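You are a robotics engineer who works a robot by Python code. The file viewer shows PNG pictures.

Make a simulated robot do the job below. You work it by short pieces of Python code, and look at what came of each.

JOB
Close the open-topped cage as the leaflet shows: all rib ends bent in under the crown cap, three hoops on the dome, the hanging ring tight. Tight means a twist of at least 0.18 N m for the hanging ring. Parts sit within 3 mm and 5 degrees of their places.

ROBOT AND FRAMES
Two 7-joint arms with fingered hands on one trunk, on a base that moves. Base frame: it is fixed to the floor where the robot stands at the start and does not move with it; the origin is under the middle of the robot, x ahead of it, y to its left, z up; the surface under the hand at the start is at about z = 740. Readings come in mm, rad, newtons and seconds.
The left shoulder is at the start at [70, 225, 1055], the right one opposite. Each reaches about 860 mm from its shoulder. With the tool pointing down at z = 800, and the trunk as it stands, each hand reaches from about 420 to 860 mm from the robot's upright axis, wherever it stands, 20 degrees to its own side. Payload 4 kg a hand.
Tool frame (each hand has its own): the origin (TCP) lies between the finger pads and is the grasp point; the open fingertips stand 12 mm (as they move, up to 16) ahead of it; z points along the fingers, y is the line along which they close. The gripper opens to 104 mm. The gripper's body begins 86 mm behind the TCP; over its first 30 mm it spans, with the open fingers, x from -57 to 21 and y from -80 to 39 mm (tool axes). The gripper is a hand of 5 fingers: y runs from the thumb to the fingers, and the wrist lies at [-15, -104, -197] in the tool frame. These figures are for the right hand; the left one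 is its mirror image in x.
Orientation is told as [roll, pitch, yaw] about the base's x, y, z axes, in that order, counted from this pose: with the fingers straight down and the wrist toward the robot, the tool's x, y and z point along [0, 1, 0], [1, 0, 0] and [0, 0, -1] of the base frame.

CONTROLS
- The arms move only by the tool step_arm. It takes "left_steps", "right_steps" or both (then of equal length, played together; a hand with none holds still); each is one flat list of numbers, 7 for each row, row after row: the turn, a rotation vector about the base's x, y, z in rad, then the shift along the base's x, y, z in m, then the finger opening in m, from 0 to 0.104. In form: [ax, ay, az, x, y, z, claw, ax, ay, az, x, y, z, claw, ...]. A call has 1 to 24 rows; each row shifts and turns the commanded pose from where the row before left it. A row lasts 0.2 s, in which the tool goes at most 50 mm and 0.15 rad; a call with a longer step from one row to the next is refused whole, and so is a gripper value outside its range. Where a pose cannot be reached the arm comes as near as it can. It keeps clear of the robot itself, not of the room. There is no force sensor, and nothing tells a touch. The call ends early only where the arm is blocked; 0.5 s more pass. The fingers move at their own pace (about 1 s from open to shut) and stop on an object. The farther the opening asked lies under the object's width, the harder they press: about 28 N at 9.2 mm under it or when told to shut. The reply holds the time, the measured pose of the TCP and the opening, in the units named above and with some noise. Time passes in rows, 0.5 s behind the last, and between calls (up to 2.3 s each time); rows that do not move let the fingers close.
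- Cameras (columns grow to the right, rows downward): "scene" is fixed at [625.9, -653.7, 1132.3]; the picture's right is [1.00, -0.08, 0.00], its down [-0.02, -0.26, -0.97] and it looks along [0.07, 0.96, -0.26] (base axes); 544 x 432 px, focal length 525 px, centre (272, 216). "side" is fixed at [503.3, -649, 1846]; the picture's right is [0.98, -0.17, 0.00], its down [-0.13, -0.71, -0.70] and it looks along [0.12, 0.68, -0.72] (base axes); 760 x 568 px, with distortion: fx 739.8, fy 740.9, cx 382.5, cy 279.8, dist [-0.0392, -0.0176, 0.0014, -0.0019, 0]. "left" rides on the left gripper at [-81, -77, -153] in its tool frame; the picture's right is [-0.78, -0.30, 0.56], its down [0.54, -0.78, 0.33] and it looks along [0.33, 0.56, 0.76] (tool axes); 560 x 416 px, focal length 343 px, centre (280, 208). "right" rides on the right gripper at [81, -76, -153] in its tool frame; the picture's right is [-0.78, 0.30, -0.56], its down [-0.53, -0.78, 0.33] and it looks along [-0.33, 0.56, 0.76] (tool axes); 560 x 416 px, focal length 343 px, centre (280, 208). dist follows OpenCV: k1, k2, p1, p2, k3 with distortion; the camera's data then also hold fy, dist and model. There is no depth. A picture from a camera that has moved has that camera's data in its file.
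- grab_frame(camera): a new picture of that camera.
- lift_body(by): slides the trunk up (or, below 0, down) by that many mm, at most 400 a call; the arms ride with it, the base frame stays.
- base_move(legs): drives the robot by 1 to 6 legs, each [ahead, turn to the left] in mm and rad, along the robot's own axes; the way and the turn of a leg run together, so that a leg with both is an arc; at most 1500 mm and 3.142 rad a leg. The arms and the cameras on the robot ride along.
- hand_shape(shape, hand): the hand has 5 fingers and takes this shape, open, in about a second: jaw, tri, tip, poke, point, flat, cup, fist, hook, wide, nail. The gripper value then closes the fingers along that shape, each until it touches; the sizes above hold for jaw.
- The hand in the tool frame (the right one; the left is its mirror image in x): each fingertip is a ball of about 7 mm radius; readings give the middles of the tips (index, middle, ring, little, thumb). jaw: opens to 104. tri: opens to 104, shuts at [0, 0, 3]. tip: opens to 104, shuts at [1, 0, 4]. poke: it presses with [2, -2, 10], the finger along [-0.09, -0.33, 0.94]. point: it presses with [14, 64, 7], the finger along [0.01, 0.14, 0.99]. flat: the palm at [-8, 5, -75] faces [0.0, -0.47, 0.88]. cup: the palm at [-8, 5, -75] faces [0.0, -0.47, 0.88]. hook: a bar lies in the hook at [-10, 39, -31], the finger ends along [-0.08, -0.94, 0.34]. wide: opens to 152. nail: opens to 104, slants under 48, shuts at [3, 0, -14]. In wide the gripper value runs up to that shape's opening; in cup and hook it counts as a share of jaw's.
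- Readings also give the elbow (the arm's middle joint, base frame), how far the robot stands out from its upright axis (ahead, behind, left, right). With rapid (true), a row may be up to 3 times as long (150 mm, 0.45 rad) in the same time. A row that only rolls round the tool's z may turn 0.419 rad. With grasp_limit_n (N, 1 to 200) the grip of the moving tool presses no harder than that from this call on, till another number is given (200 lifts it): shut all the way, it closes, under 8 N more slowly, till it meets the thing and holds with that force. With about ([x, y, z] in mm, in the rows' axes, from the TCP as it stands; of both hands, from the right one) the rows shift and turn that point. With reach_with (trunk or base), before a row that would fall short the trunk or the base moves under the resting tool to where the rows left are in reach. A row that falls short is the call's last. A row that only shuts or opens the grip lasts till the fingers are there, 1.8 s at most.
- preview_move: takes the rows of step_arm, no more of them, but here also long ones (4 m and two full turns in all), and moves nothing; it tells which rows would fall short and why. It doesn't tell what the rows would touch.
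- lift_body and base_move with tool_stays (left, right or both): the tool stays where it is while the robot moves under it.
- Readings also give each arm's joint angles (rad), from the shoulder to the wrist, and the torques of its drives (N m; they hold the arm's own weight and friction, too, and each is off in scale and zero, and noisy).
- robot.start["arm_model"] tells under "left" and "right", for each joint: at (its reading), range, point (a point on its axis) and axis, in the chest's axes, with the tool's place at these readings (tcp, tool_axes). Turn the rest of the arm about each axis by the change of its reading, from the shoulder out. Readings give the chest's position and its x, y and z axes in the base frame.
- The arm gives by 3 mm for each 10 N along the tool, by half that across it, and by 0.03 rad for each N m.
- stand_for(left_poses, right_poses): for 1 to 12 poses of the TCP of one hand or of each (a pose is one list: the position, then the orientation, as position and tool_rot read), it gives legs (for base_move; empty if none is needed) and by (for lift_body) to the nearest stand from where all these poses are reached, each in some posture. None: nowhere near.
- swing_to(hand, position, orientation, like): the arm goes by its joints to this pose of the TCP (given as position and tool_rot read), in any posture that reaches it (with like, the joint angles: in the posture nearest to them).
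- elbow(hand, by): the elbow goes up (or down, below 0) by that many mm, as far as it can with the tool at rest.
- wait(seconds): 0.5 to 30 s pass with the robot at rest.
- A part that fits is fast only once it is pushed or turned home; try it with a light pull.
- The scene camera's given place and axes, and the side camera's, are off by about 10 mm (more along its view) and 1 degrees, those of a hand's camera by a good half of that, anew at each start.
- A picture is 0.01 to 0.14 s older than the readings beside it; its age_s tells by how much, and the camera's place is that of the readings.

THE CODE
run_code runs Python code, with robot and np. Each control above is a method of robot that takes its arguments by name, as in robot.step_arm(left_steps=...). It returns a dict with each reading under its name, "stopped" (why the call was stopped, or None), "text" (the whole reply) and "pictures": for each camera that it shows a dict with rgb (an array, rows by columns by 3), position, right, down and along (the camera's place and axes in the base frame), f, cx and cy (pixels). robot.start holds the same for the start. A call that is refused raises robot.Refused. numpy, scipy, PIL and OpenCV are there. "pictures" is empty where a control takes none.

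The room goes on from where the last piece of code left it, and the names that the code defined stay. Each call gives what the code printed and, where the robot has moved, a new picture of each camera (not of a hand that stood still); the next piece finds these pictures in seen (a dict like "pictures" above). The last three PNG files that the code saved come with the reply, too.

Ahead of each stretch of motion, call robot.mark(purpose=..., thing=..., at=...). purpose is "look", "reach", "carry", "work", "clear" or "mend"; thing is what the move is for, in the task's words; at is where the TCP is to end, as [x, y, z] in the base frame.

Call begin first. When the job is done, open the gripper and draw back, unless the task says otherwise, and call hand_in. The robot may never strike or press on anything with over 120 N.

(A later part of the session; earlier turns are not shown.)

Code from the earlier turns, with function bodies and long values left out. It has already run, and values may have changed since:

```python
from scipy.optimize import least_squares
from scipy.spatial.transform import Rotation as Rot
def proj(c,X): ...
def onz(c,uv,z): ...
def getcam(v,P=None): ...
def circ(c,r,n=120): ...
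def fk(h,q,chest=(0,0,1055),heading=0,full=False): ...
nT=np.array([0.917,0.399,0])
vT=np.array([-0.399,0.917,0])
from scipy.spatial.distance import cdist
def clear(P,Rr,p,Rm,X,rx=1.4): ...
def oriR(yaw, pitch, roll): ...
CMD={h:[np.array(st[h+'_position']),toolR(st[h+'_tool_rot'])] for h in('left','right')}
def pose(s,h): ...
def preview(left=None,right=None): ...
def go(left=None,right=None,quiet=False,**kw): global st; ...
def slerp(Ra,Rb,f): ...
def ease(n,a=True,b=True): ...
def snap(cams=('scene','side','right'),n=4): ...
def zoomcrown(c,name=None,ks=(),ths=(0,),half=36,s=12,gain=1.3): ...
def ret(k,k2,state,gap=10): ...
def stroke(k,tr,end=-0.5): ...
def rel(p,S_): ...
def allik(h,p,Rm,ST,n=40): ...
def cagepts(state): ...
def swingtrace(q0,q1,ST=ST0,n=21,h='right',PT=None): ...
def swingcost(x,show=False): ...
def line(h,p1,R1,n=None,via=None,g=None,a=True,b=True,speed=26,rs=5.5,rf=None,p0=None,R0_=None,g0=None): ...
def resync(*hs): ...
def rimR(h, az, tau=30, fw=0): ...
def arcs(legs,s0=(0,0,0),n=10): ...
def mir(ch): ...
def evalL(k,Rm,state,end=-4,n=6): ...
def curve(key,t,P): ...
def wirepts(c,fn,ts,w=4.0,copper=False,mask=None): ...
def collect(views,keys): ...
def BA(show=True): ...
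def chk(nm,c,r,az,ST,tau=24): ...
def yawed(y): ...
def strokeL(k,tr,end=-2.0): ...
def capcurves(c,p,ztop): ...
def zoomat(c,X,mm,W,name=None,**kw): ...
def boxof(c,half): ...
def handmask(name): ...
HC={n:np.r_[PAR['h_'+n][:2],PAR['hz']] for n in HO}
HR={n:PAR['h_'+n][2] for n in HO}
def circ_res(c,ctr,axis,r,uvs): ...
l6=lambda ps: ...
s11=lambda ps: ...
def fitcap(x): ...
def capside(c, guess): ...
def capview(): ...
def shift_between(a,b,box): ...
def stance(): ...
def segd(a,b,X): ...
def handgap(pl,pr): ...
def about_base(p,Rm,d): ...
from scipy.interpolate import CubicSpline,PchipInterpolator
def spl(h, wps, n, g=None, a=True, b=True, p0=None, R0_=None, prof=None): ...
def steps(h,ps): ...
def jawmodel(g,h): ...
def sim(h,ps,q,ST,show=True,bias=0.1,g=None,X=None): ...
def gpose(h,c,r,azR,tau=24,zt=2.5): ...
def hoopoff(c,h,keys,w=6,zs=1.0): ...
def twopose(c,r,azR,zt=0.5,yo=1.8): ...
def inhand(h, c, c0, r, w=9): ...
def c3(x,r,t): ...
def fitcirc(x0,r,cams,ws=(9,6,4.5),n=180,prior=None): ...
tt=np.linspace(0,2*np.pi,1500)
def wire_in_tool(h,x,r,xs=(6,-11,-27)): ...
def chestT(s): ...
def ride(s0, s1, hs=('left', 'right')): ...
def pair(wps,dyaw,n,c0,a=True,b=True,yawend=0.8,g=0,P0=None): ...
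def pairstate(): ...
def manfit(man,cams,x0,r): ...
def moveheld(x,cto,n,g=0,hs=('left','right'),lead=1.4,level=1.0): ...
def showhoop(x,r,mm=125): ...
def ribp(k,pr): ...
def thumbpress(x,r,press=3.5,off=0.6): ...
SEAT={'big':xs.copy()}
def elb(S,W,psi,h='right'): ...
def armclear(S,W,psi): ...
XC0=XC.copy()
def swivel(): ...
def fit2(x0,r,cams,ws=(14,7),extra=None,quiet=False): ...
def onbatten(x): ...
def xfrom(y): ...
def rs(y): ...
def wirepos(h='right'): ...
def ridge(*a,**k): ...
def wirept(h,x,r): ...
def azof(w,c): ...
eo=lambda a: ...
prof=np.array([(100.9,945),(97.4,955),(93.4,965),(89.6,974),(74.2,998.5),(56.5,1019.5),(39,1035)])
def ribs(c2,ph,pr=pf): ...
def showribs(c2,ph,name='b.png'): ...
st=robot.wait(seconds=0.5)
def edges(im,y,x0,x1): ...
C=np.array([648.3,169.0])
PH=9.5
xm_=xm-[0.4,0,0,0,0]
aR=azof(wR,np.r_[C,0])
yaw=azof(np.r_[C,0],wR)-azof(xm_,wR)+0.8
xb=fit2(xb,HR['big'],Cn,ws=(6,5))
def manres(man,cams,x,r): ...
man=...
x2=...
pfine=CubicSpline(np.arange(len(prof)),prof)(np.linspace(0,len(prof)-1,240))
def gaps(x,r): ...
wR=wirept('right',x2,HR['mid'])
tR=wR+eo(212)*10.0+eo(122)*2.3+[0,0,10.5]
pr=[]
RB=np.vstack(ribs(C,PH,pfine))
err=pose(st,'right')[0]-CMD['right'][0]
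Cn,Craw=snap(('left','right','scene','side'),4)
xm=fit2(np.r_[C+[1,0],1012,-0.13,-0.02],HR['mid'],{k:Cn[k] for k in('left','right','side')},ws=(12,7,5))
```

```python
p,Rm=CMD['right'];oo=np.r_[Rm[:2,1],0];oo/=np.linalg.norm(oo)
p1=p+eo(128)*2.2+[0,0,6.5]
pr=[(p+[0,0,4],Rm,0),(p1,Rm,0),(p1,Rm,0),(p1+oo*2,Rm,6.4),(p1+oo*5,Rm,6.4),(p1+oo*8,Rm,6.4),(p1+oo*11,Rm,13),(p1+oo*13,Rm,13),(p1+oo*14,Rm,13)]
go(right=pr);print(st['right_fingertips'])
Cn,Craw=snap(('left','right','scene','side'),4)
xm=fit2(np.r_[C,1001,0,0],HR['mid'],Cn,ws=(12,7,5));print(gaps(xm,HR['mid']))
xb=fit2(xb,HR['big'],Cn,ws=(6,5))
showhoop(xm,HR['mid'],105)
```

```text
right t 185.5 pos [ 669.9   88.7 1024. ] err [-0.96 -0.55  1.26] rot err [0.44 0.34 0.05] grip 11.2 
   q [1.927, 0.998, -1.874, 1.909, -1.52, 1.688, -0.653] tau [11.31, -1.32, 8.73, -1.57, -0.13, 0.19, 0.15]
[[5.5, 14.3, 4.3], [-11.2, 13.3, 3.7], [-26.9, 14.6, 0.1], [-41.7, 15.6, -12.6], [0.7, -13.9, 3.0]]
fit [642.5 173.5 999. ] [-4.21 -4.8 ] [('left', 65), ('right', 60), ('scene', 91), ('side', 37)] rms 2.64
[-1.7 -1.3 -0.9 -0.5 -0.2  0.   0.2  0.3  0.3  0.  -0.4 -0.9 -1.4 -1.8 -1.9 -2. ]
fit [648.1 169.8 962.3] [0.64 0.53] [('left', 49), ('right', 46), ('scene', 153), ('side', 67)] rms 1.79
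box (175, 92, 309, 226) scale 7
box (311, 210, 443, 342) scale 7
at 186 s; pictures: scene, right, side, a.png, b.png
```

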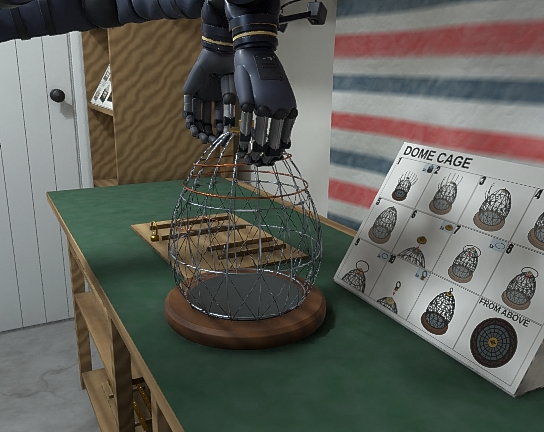

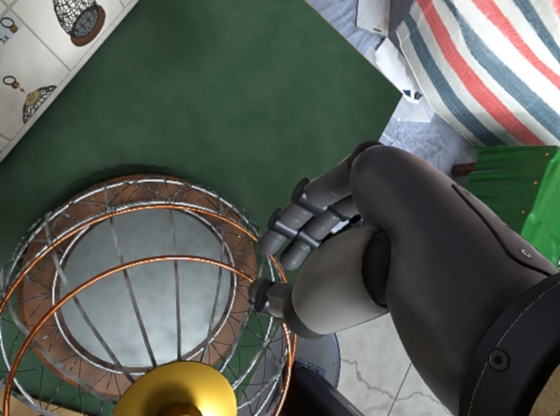

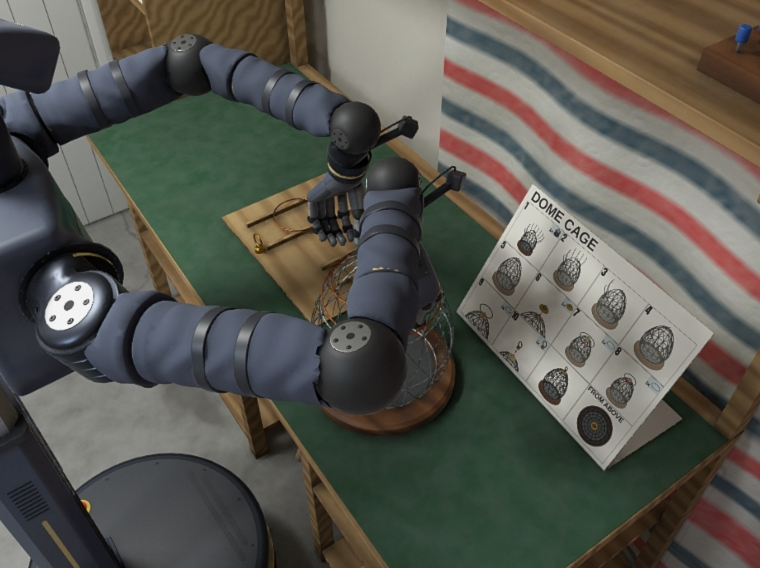

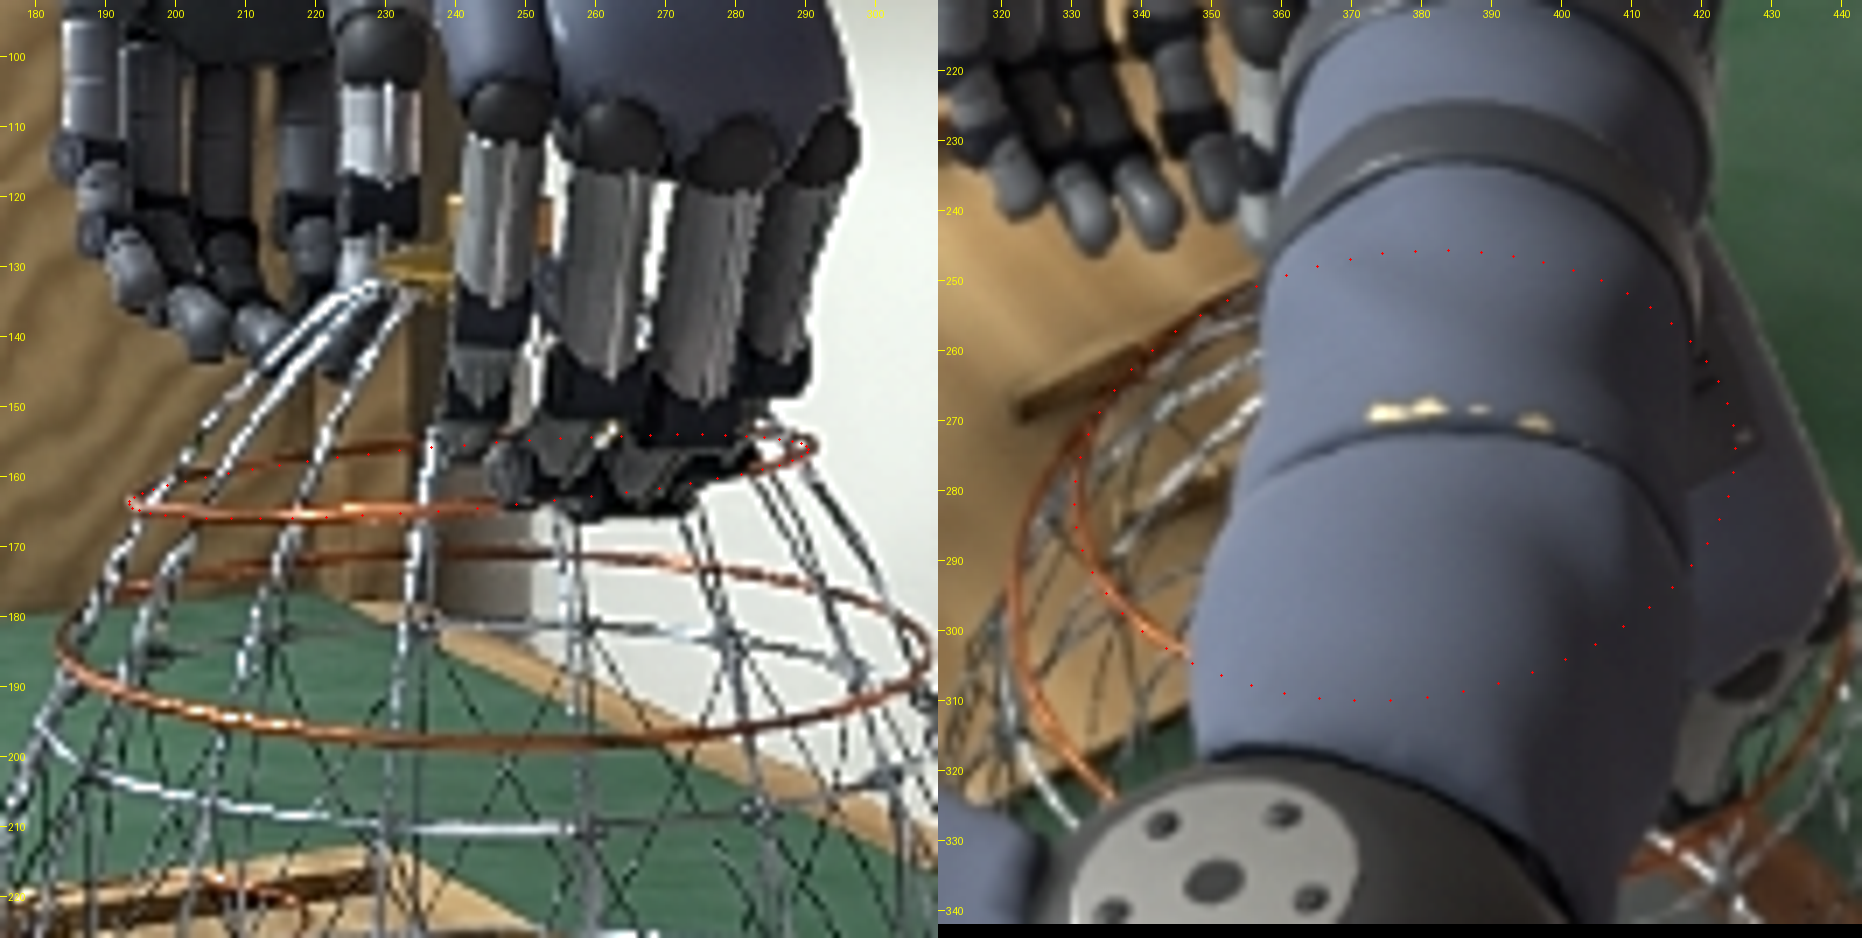

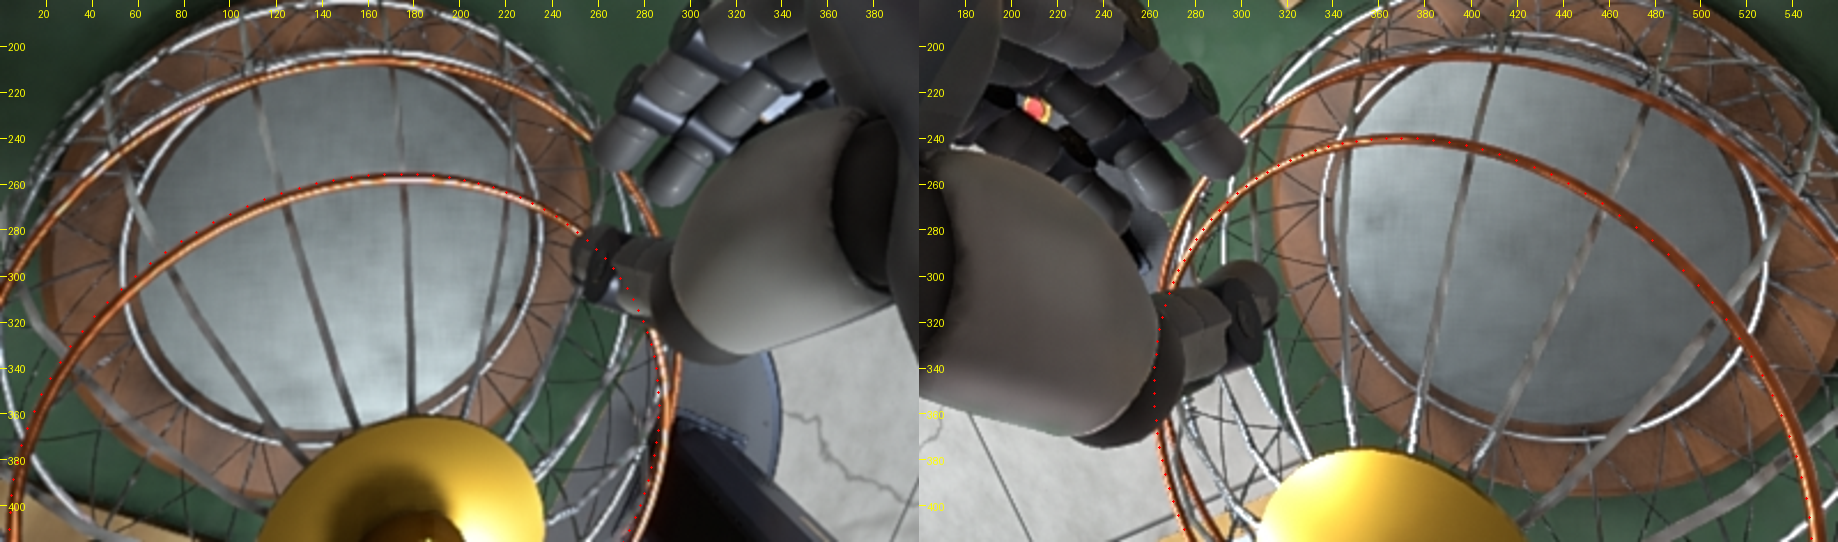

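```python
def fit3(x0,r,cams,ws=(7,5,4),trim=2.2,quiet=False):
    # robust fit, with a small free shift for each hand camera
    x=np.array(x0,float);hs=[h for h in cams if h in('left','right')]
    for w in ws:
        ob=[(nm,c,ridge(c,nm,x,r,w if nm in hs else min(w,2.8),180)) for nm,c in cams.items()];ob=[o for o in ob if len(o[2])]
        y=np.r_[x,np.zeros(3*len(hs))]
        for it in range(3):
            def parts(y):return [((proj(c,c3(y[:5],r,o[:,0])+(y[5+3*hs.index(nm):8+3*hs.index(nm)] if nm in hs else 0))-o[:,1:3])*o[:,3:5]).sum(1)/(0.8 if nm in hs else .35) for nm,c,o in ob]
            s=least_squares(lambda y:np.concatenate(parts(y)+[y[5:]/0.3,(y[:5]-x)/np.array([10,10,10,.1,.1])]),y,loss='soft_l1');y=s.x
            ob=[(nm,c,o[np.abs(p_)<trim*(2 if it==0 else 1)]) for (nm,c,o),p_ in zip(ob,parts(y))];ob=[o for o in ob if len(o[2])]
        x=y[:5]
    if not quiet:print('fit',x[:3].round(1),np.degrees(x[3:]).round(2),[(nm,len(o)) for nm,c,o in ob],y[5:].round(1))
    return x
xb=fit3(xb,HR['big'],Cn);xm=fit3(xm,HR['mid'],Cn);print(gaps(xm,HR['mid']),gaps(xb,HR['big']))
W=c3(xm,HR['mid'],tt);print(azof(W[W[:,2].argmax()],np.r_[C,0]),W[:,2].max(),W[:,2].min())
showhoop(xm,HR['mid'],105)
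```

```text
fit [648.7 169.9 962.1] [0.57 0.35] [('left', 50), ('right', 40), ('scene', 141), ('side', 39)] [ 0.  -0.7 -0.1 -2.   0.1 -0.1]
fit [643.3 173.2 999.8] [-3.55 -5.29] [('left', 66), ('right', 57), ('scene', 57), ('side', 12)] [ 0.5 -0.  -0.5 -1.4 -0.1  0.2]
[-0.2  0.1  0.4  0.5  0.4  0.2 -0.1 -0.3 -0.4 -0.6 -0.7 -0.8 -1.  -0.9 -0.8 -0.6] [ 0.4  0.9  1.2  1.3  1.3  1.1  0.7  0.2 -0.2 -0.7 -1.  -1.1 -1.1 -0.9 -0.5 -0. ]
-33.287479660536114 1008.2383619861993 991.3454867566571
box (175, 92, 309, 226) scale 7
box (312, 210, 444, 342) scale 7
at 186 s; pictures: a.png, b.png
```

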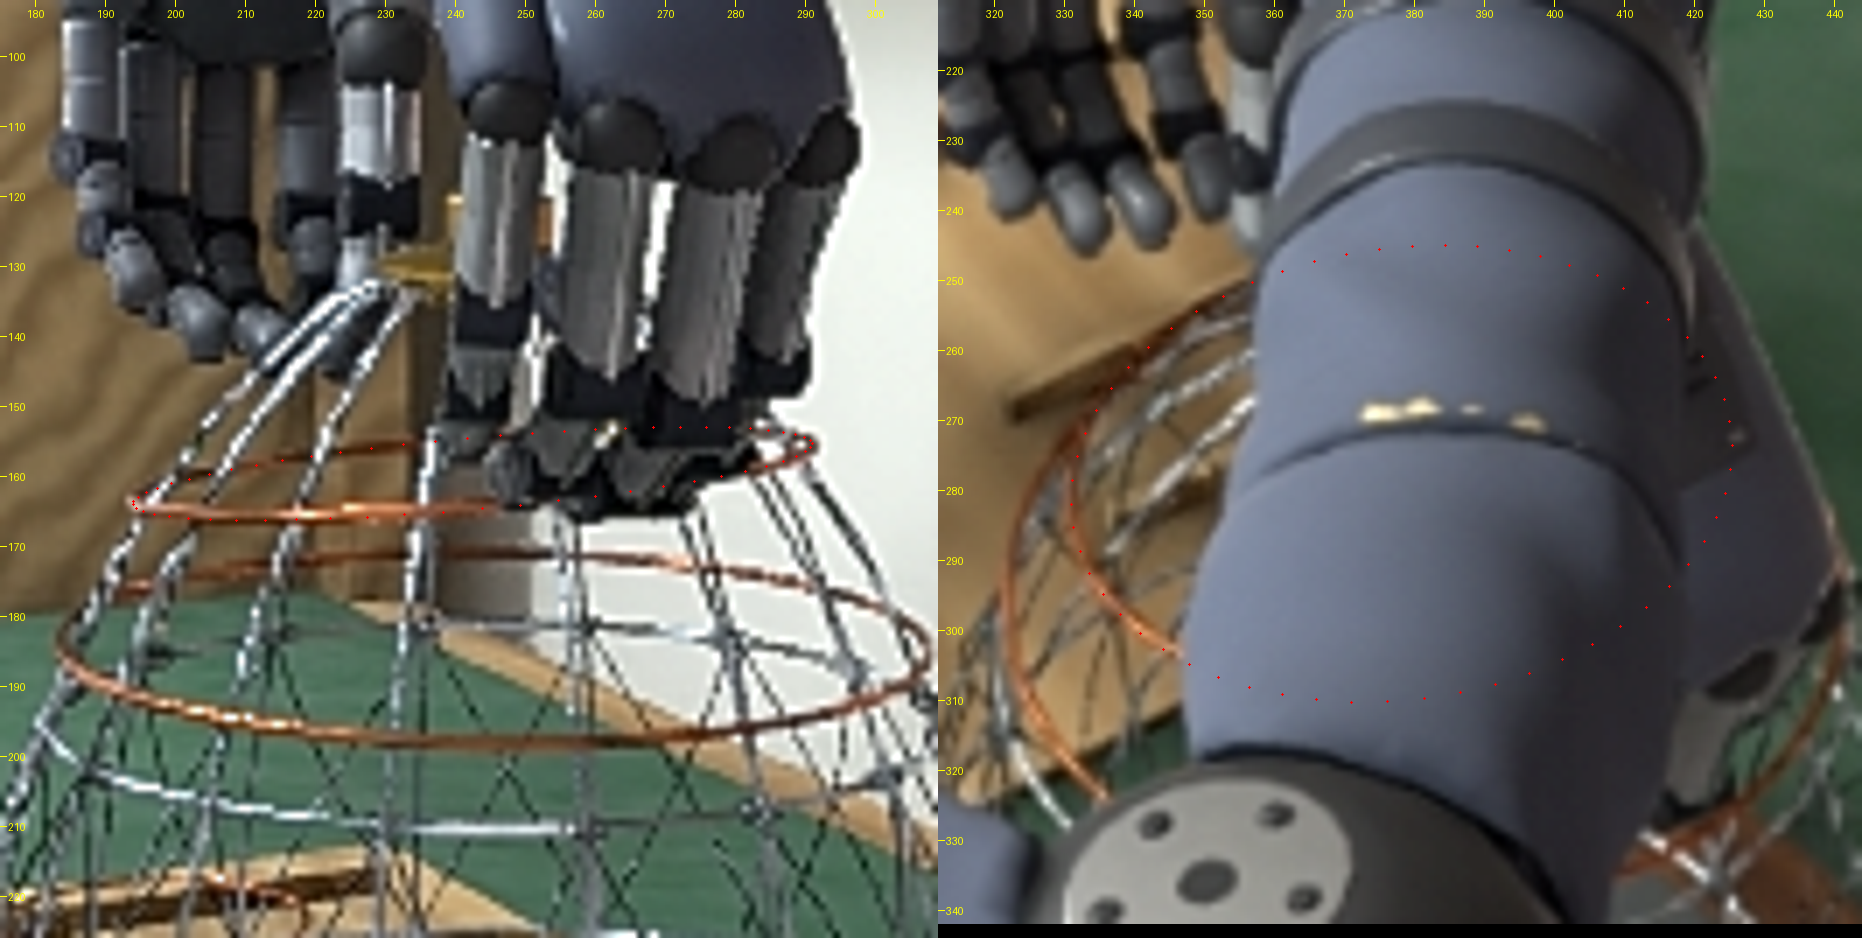

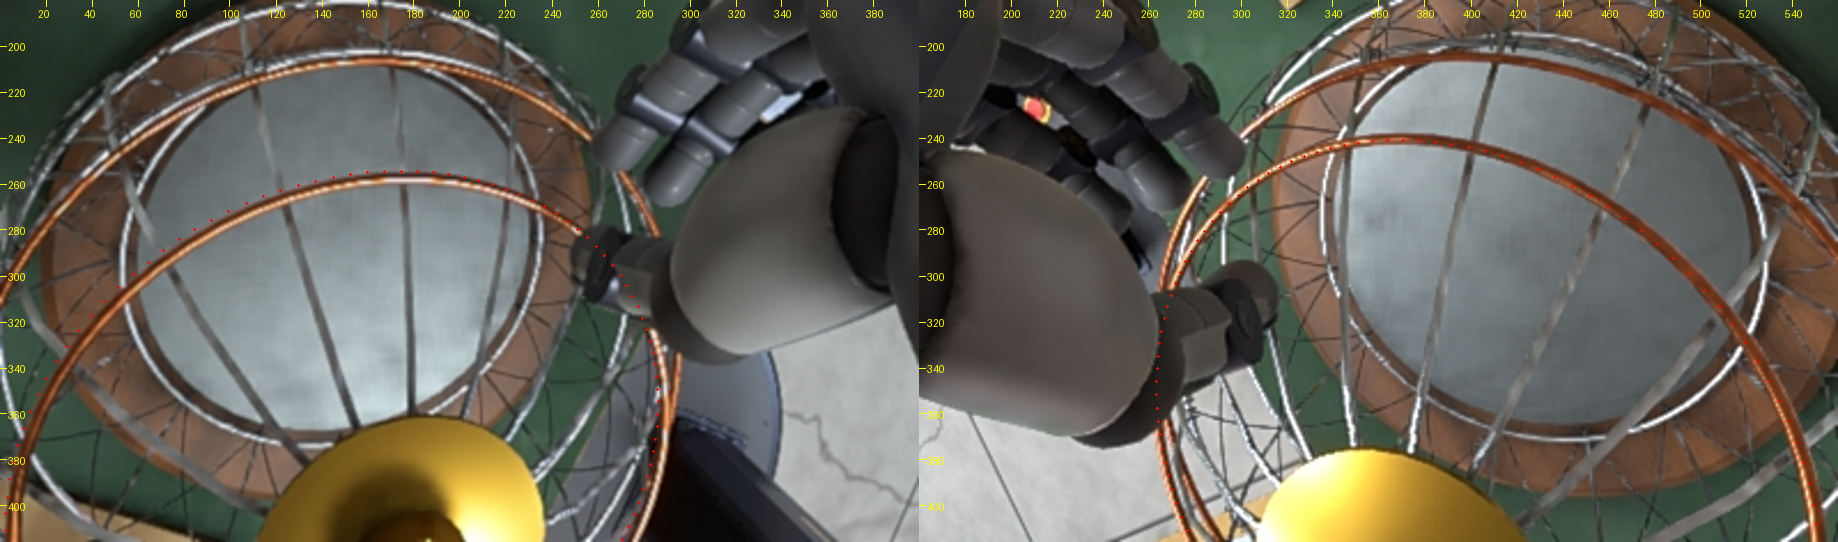

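```python
C=np.array([648.6,169.6]);CR=C+[-1.5,0];RB=np.vstack(ribs(CR,PH,pfine))
p,Rm=pose(st,'right');Rc=Rot.from_euler('z',10,degrees=True).as_matrix()@CMD['right'][1];Rt=Rot.from_euler('z',10,degrees=True).as_matrix()@Rm
err=np.array([-0.8,-0.5,1.7]);thb=np.array([0.3,-14,3.0])
def tp(az,r,z,Rt=Rt):return np.r_[CR,z]+eo(az)*r-Rt@thb-err
way=[tp(-64,69,1029),tp(-52,68,1027),tp(-47.5,67.2,1022),tp(-47.5,67.6,1017),tp(-47,69.6,1014),tp(-46.5,71.6,1011.5),tp(-46,73.2,1009.3)]
pr=[(w,slerp(CMD['right'][1],Rc,min(1,(i+1)/3)),13) for i,w in enumerate(way)]
for w in way:print((cdist(w+err+np.array(st['right_fingertips'])@Rt.T,RB).min(1)-[8.4,8.4,8.4,8.4,9.4]).round(1))
go(right=pr);print(st['right_fingertips'])
Cn,Craw=snap(('left','right','scene','side'),4)
xm=fit2(np.r_[C,1000.5,0,0],HR['mid'],Cn,ws=(12,7),quiet=True);xm=fit3(xm,HR['mid'],Cn);xb=fit3(xb,HR['big'],Cn)
showhoop(xm,HR['mid'],105)
```

```text
[17.8 23.8 27.4 43.2  7.4]
[19.  16.6 26.2 37.4  5.8]
[18.6 12.1 20.1 32.8  5.9]
[16.8  9.6 17.9 30.3  4.5]
[16.8  9.6 17.3 30.3  5. ]
[16.9  9.9 16.9 30.6  4.8]
[16.8 10.2 16.5 30.8  4.5]
right t 187.2 pos [ 704.6  104.9 1006. ] err [-1.66 -0.73  1.42] rot err [0.22 0.25 0.11] grip 11.2 
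   q [1.866, 0.925, -1.888, 1.766, -1.585, 1.606, -0.894] tau [12.67, -0.34, 8.86, -1.28, -0.23, 0.06, 0.19]
[[5.5, 14.3, 4.3], [-11.2, 13.3, 3.7], [-26.9, 14.6, 0.1], [-41.7, 15.6, -12.6], [0.7, -13.9, 3.0]]
fit [648.  169.8 999.6] [-0.25  0.1 ] [('left', 62), ('right', 47), ('scene', 67), ('side', 13)] [-0.1  0.  -0.6  0.5 -0.4 -0.1]
fit [648.7 169.7 962.2] [0.6  0.34] [('left', 50), ('right', 52), ('scene', 122), ('side', 13)] [-0.  -0.6 -0.1  0.5 -0.7  0. ]
box (177, 91, 313, 227) scale 7
box (315, 211, 447, 343) scale 7
at 187 s; pictures: scene, right, side, a.png, b.png
```

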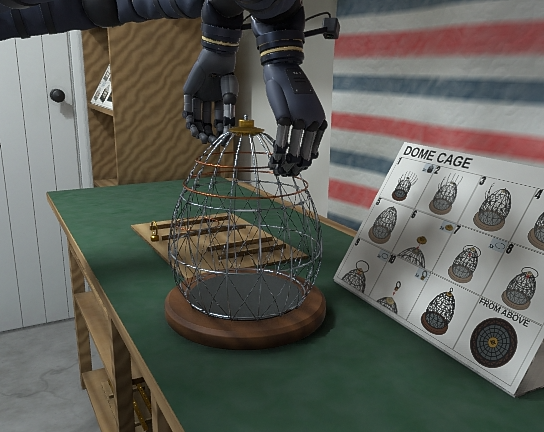

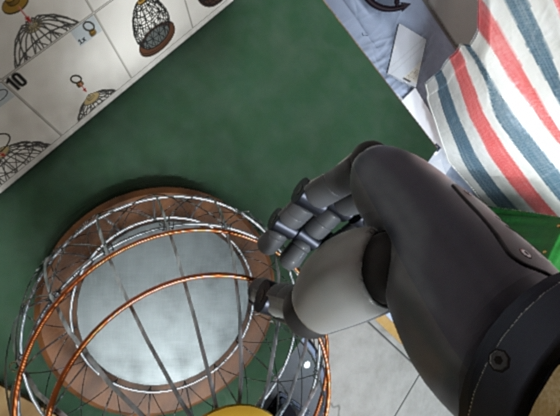

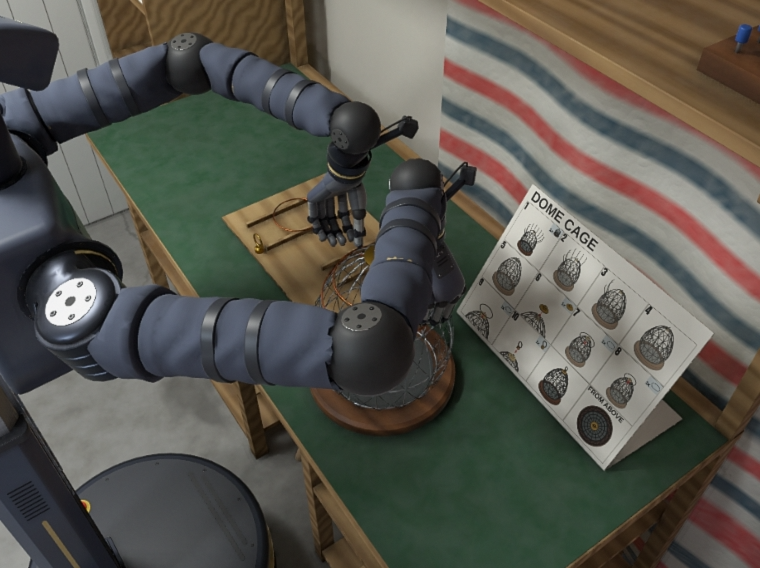

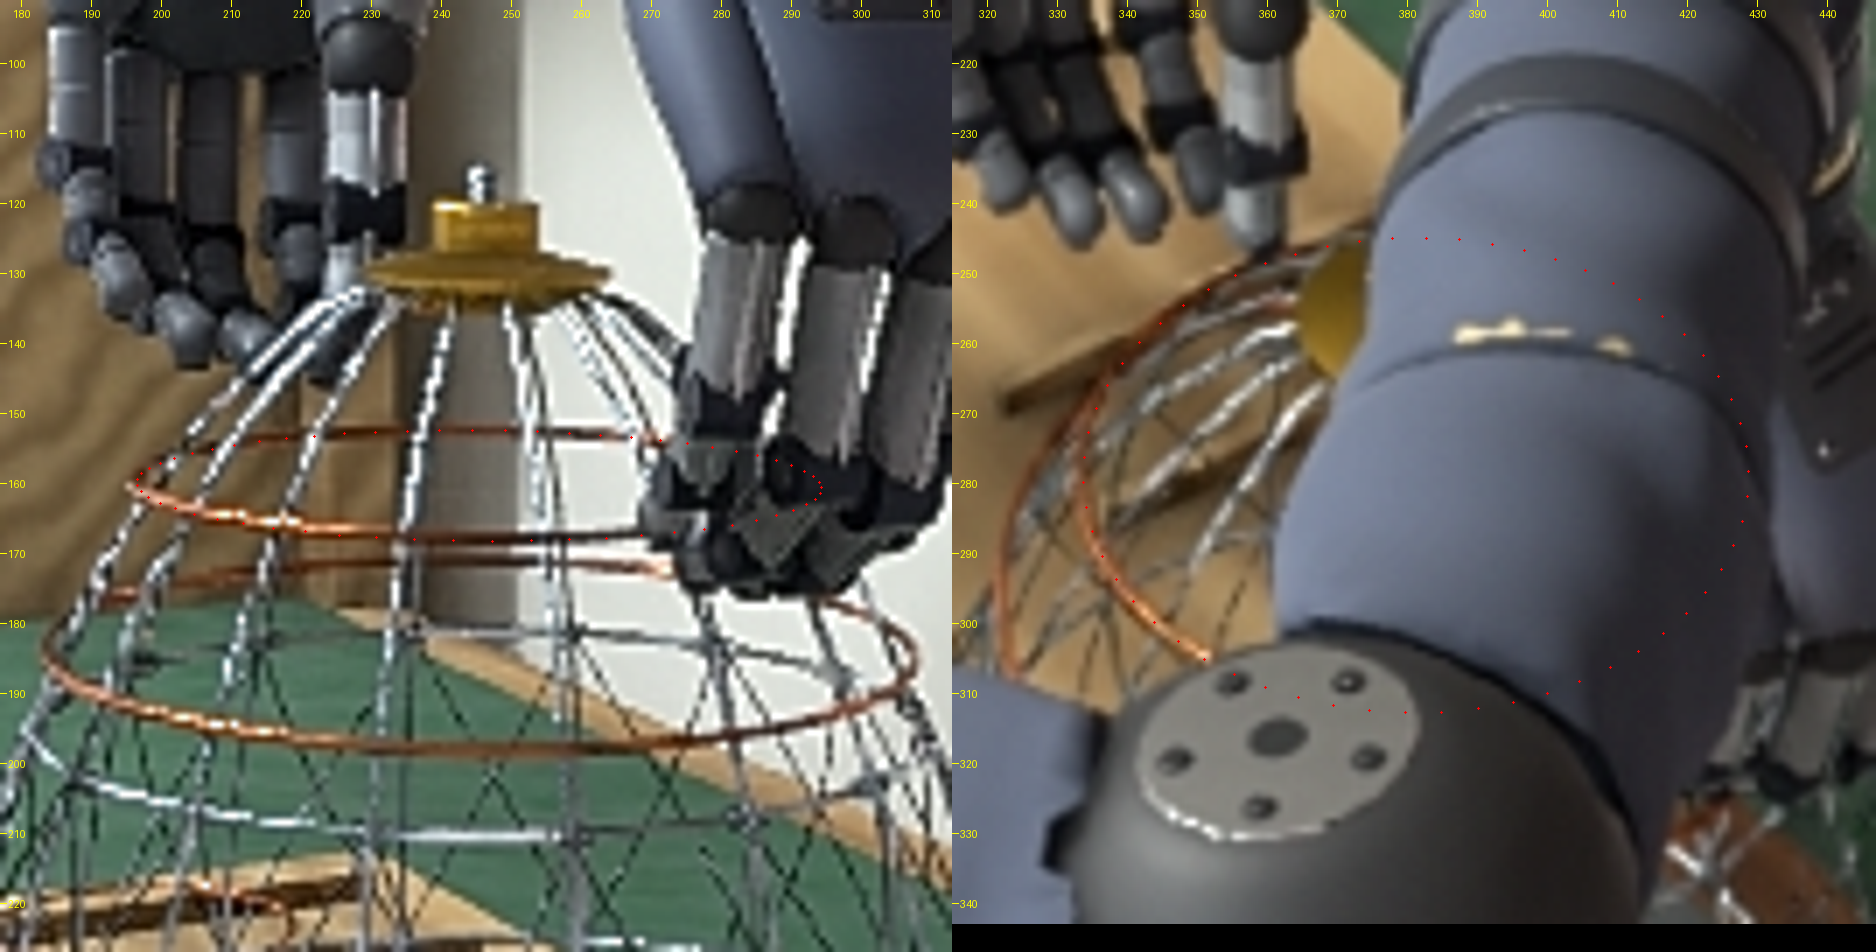

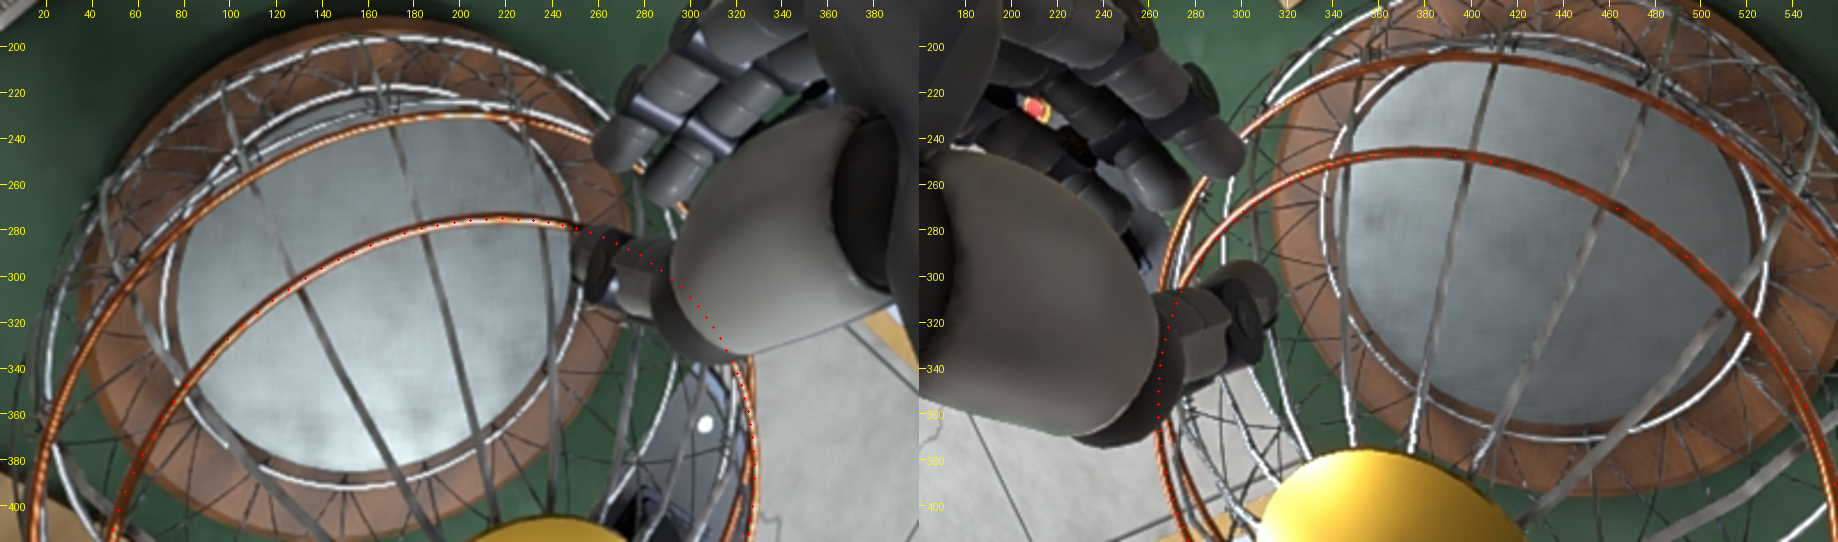

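```python
robot.mark(purpose='work',thing='middle hoop',at=[592,238,1002])
p,Rm=pose(st,'left');thb=np.array([0,-17.8,3.3]);CL=C+[-0.3,-0.3];errL=np.array([-0.3,-0.3,0.6])
def tpl(az,r,z):return np.r_[CL,z]+eo(az)*r-Rm@thb-errL
wl=[tpl(123,66,1029),tpl(131,72,1021),tpl(133.2,74,1013),tpl(133.2,74.5,1009.5),tpl(133.2,74.8,1007),tpl(133.2,75,1005),tpl(133.2,75,1005)]
pl=[(w,CMD['left'][1],20) for w in wl];pR,RR=CMD['right']
pr=[(pR,RR,13)]*4+[(pR+[0,0,-1.5],RR,13),(pR+[0,0,-3.2],RR,13),(pR+[0,0,-3.2],RR,13)]
RB=np.vstack(ribs(CL,PH,pfine))
for w in wl:print((cdist(w+errL+np.array(st['left_fingertips'])@Rm.T,RB).min(1)-[8.4,8.4,8.4,8.4,9.4]).round(1))
print(preview(left=pl,right=pr))
go(left=pl,right=pr);print(st['left_fingertips'],st['right_fingertips'])
Cn,Craw=snap(('left','right','scene','side'),4)
xm=fit3(xm,HR['mid'],Cn);xb=fit3(xb,HR['big'],Cn)
showhoop(xm,HR['mid'],105)
```

```text
[19.5 22.9 32.6 47.   4.9]
[18.3 26.9 32.7 49.1  7.5]
[15.7 25.4 30.1 46.9  7.1]
[14.4 24.3 28.8 45.5  6.3]
[13.4 23.5 27.7 44.5  5.9]
[12.5 22.9 26.9 43.6  5.6]
[12.5 22.9 26.9 43.6  5.6]
every row is in reach
left t 189.1 pos [ 590.4  239.3 1001.1] err [ 0.43 -1.01  0.88] rot err [ 0.22 -0.06 -0.3 ] grip 19.8 
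   q [1.717, -0.101, -1.691, 1.274, 1.761, -1.723, 2.873] tau [16.9, 0.61, 5.4, -1.38, 0.11, -0.5, 0.0]
right t 189.1 pos [ 705.2  105.3 1003.2] err [-1.06 -0.33  1.82] rot err [0.3  0.11 0.1 ] grip 12.9 
   q [1.864, 0.927, -1.89, 1.77, -1.587, 1.604, -0.89] tau [11.63, -0.36, 8.2, -1.32, -0.3, 0.26, 0.23]
[[-5.4, 16.7, 4.2], [11.3, 16.7, 3.5], [27.7, 16.8, -0.4], [43.3, 20.8, -11.4], [-0.3, -19.2, 3.1]] [[5.5, 14.3, 4.3], [-11.2, 13.3, 3.7], [-26.9, 14.6, 0.1], [-41.7, 15.6, -12.6], [-1.3, -16.3, 3.0]]
fit [647.7 170.2 999.5] [-0.29 -0.61] [('left', 36), ('right', 47), ('scene', 62), ('side', 8)] [ 0.1  0.2 -0.1 -0.1 -1.2 -0. ]
fit [648.7 169.9 962.3] [0.7  0.33] [('left', 44), ('right', 52), ('scene', 112), ('side', 16)] [ 0.1 -0.2 -0.1 -0.3 -1.1  0.1]
box (177, 91, 313, 227) scale 7
box (315, 211, 447, 343) scale 7
at 189 s; pictures: scene, left, side, a.png, b.png
```

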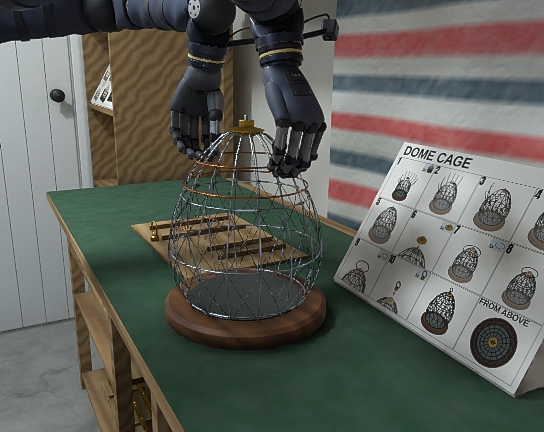

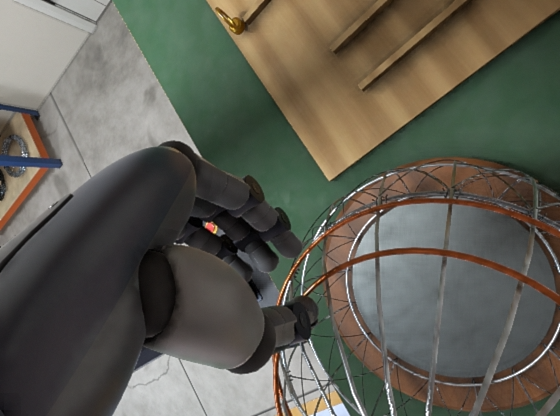

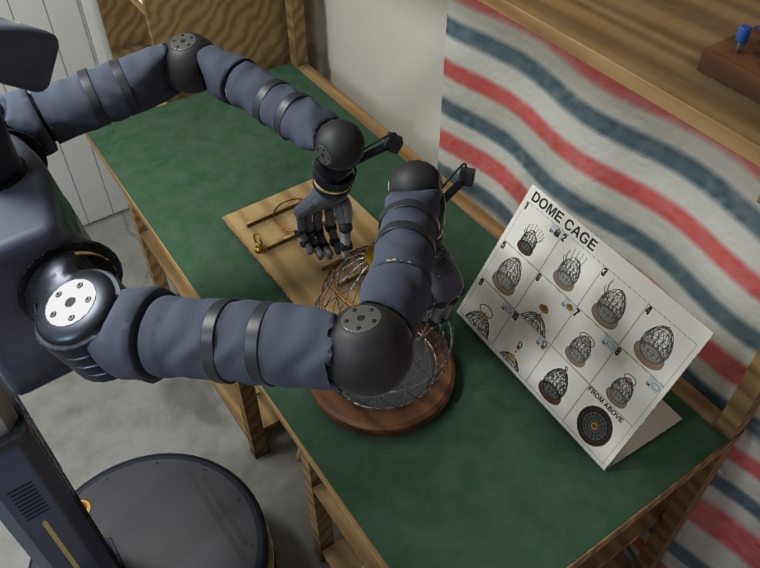

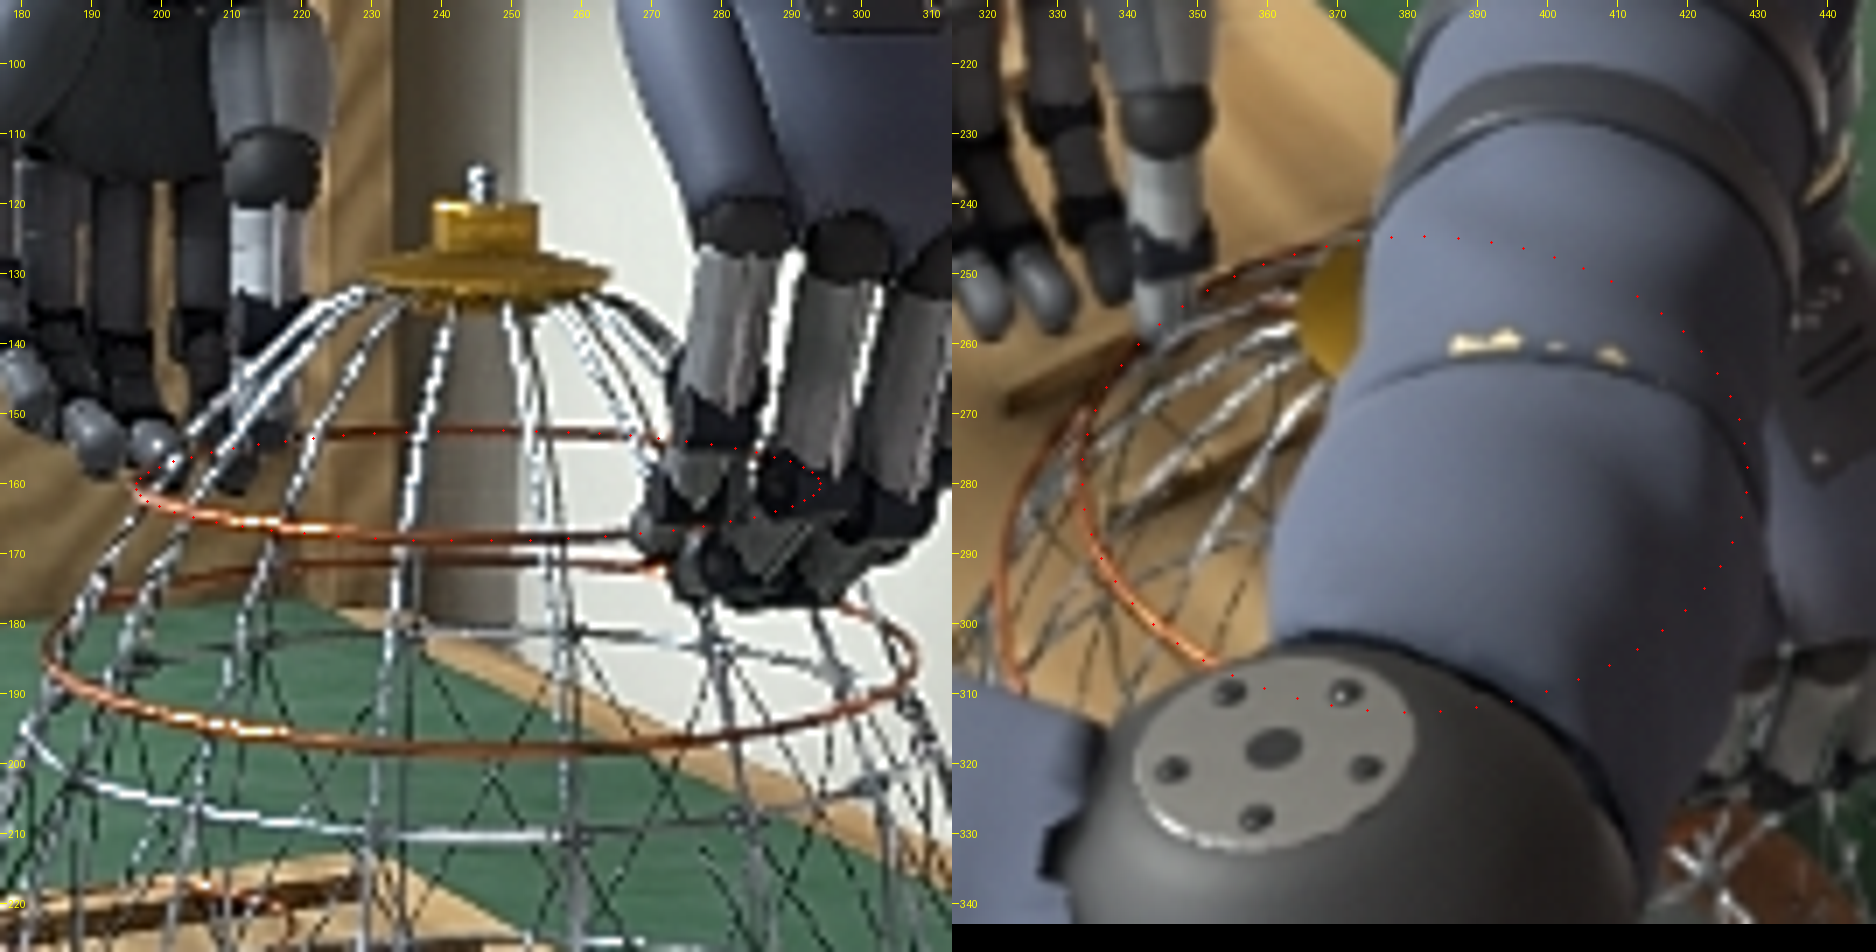

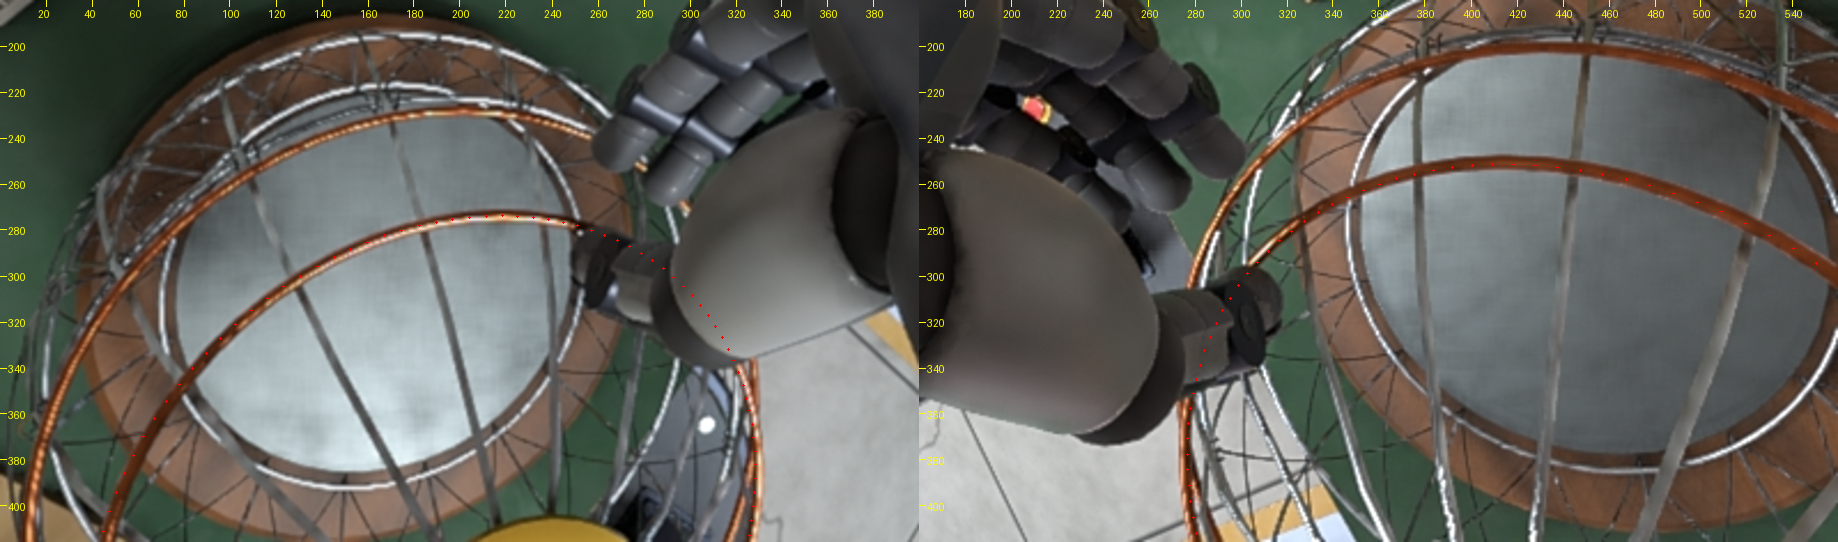

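```python
SEAT['mid']=xm.copy();SEAT['big']=xb.copy()
dC=C-np.array([651.6,169.4]);Rz=Rot.from_euler('z',3.2,degrees=True).as_matrix()
XC=np.vstack([np.r_[C,0]+(XC0-[651.6,169.4,0])@Rz.T,circ(np.r_[C,962.3],HR['big'],90),circ(np.r_[C,999.5],HR['mid'],70)])
c=getcam('L8')
for uv in[(471,215),(480,222),(267,387),(272,392),(490,376),(497,390),(556,339),(558,353)]:
    X=onz(c,uv,760)-HC['small'];print(uv,(X[:2]@nT[:2]).round(),(X[:2]@vT[:2]).round())
c=getcam('R11')
for uv in[(38,255),(35,266),(200,299),(197,309),(20,391),(18,402)]:
    X=onz(c,uv,760)-HC['small'];print(uv,(X[:2]@nT[:2]).round(),(X[:2]@vT[:2]).round())
STn=stance();qL=np.array(st['left_joint angles']);qR=np.array(st['right_joint angles'])
def occl(h,pq,ST):
    q,p,Rm=pq;_,_,pts,_=fk(h,q,(ST[0],ST[1],ST[3]),ST[2],True);PT=jawmodel(13,h);o=[]
    for nm in('scene','side'):
        a=Cn[nm]['position'];L_=a+np.linspace(0,.97,150)[:,None]*(np.r_[C,1060]-a)
        o.append(round(min(segd(pts[1],pts[3],L_)-55,segd(pts[3],pts[5],L_)-48,clear(*PT,p,Rm,L_))))
    return o
for pk,az,tau in(((720,10,960),-62,24),((690,-10,900),-75,30),((680,-20,860),-80,35),((730,-40,930),-65,30)):
    Rm=rimR('right',az,tau)[0];ps=line('right',pk,Rm,n=8);o=sim('right',ps,qR,STn,False);print(pk,occl('right',(o[-1][0],np.array(pk,float),Rm),STn))
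```

```text
(471, 215) 108.0 50.0
(480, 222) 109.0 43.0
(267, 387) -107.0 42.0
(272, 392) -106.0 36.0
(490, 376) 44.0 -38.0
(497, 390) 42.0 -47.0
(556, 339) 91.0 -39.0
(558, 353) 86.0 -46.0
(38, 255) 113.0 -48.0
(35, 266) 112.0 -41.0
(200, 299) -6.0 -52.0
(197, 309) -7.0 -44.0
(20, 391) 87.0 41.0
(18, 402) 85.0 49.0
right maxerr 0 min margin 0.41 hand [-5, 2, 8, 18, 27, 38, 48, 53] arm 121 q end [ 1.79  1.17 -1.9   1.81 -1.71  1.55 -0.96] elb [ 538. -245. 1227.]
(720, 10, 960) [21, 20]
right maxerr 0 min margin 0.42 hand [-7, -5, 1, 11, 25, 32, 39, 44] arm 112 q end [ 1.54  1.29 -1.79  1.89 -1.74  1.43 -0.76] elb [ 513. -275. 1195.]
(690, -10, 900) [-7, 54]
right maxerr 0 min margin 0.43 hand [-6, -8, -3, 11, 17, 31, 43, 49] arm 106 q end [ 1.37  1.35 -1.72  1.88 -1.75  1.28 -0.72] elb [ 498. -289. 1181.]
(680, -20, 860) [-35, 95]
right maxerr 0 min margin 0.42 hand [-4, 5, 18, 34, 54, 74, 84, 91] arm 121 q end [ 1.63  1.3  -1.79  1.73 -1.69  1.46 -1.11] elb [ 511. -278. 1204.]
(730, -40, 930) [35, 80]
at 189 s; pictures: none, as the robot has not moved
```

```python
RS=oriR(23.5,0,0);print(RS.round(2))
hvS=np.r_[HC['small'][:2]-vT[:2]*1.0,822]
pl=spl('left',[((587,246,1030),CMD['left'][1]),((570,330,1035),None),((548,520,930),None),(hvS,RS)],19)
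pl=[p+(20 if i<5 else 104,) for i,p in enumerate(pl)]
Rpk=rimR('right',-65,30)[0]
pr=spl('right',[((708,100,1022),CMD['right'][1]),((722,45,1010),None),((730,-40,930),Rpk)],19,g=13,prof=np.r_[ease(12),[1]*7])
print(steps('left',pl),steps('right',pr))
sim('left',pl,qL,STn,False);sim('right',pr,qR,STn,False)
print(preview(left=pl,right=pr))
```

```text
[[-0.4   0.92  0.  ]
 [ 0.92  0.4   0.  ]
 [ 0.    0.   -1.  ]]
(np.float64(35.46518874668011), np.float64(0.12577203373252285)) (np.float64(22.713390999048382), np.float64(0.023848211357614033))
left maxerr 0 min margin 0.16 hand [8, 19, 35, 52, 69, 68, 88, 109, 131, 157, 179, 193, 199, 205, 215, 226, 234, 241, 247] arm 134 q end [ 1.23  0.9  -1.66  1.63  0.74 -0.81  1.05] elb [ 156.  672. 1127.]
right maxerr 0 min margin 0.36 hand [5, 13, 23, 32, 44, 54, 62, 72, 80, 87, 89, 91, 91, 91, 91, 91, 91, 91, 91] arm 128 q end [ 1.62  1.3  -1.78  1.73 -1.69  1.46 -1.11] elb [ 511. -278. 1203.]
every row is in reach
at 189 s; pictures: scene, side
```

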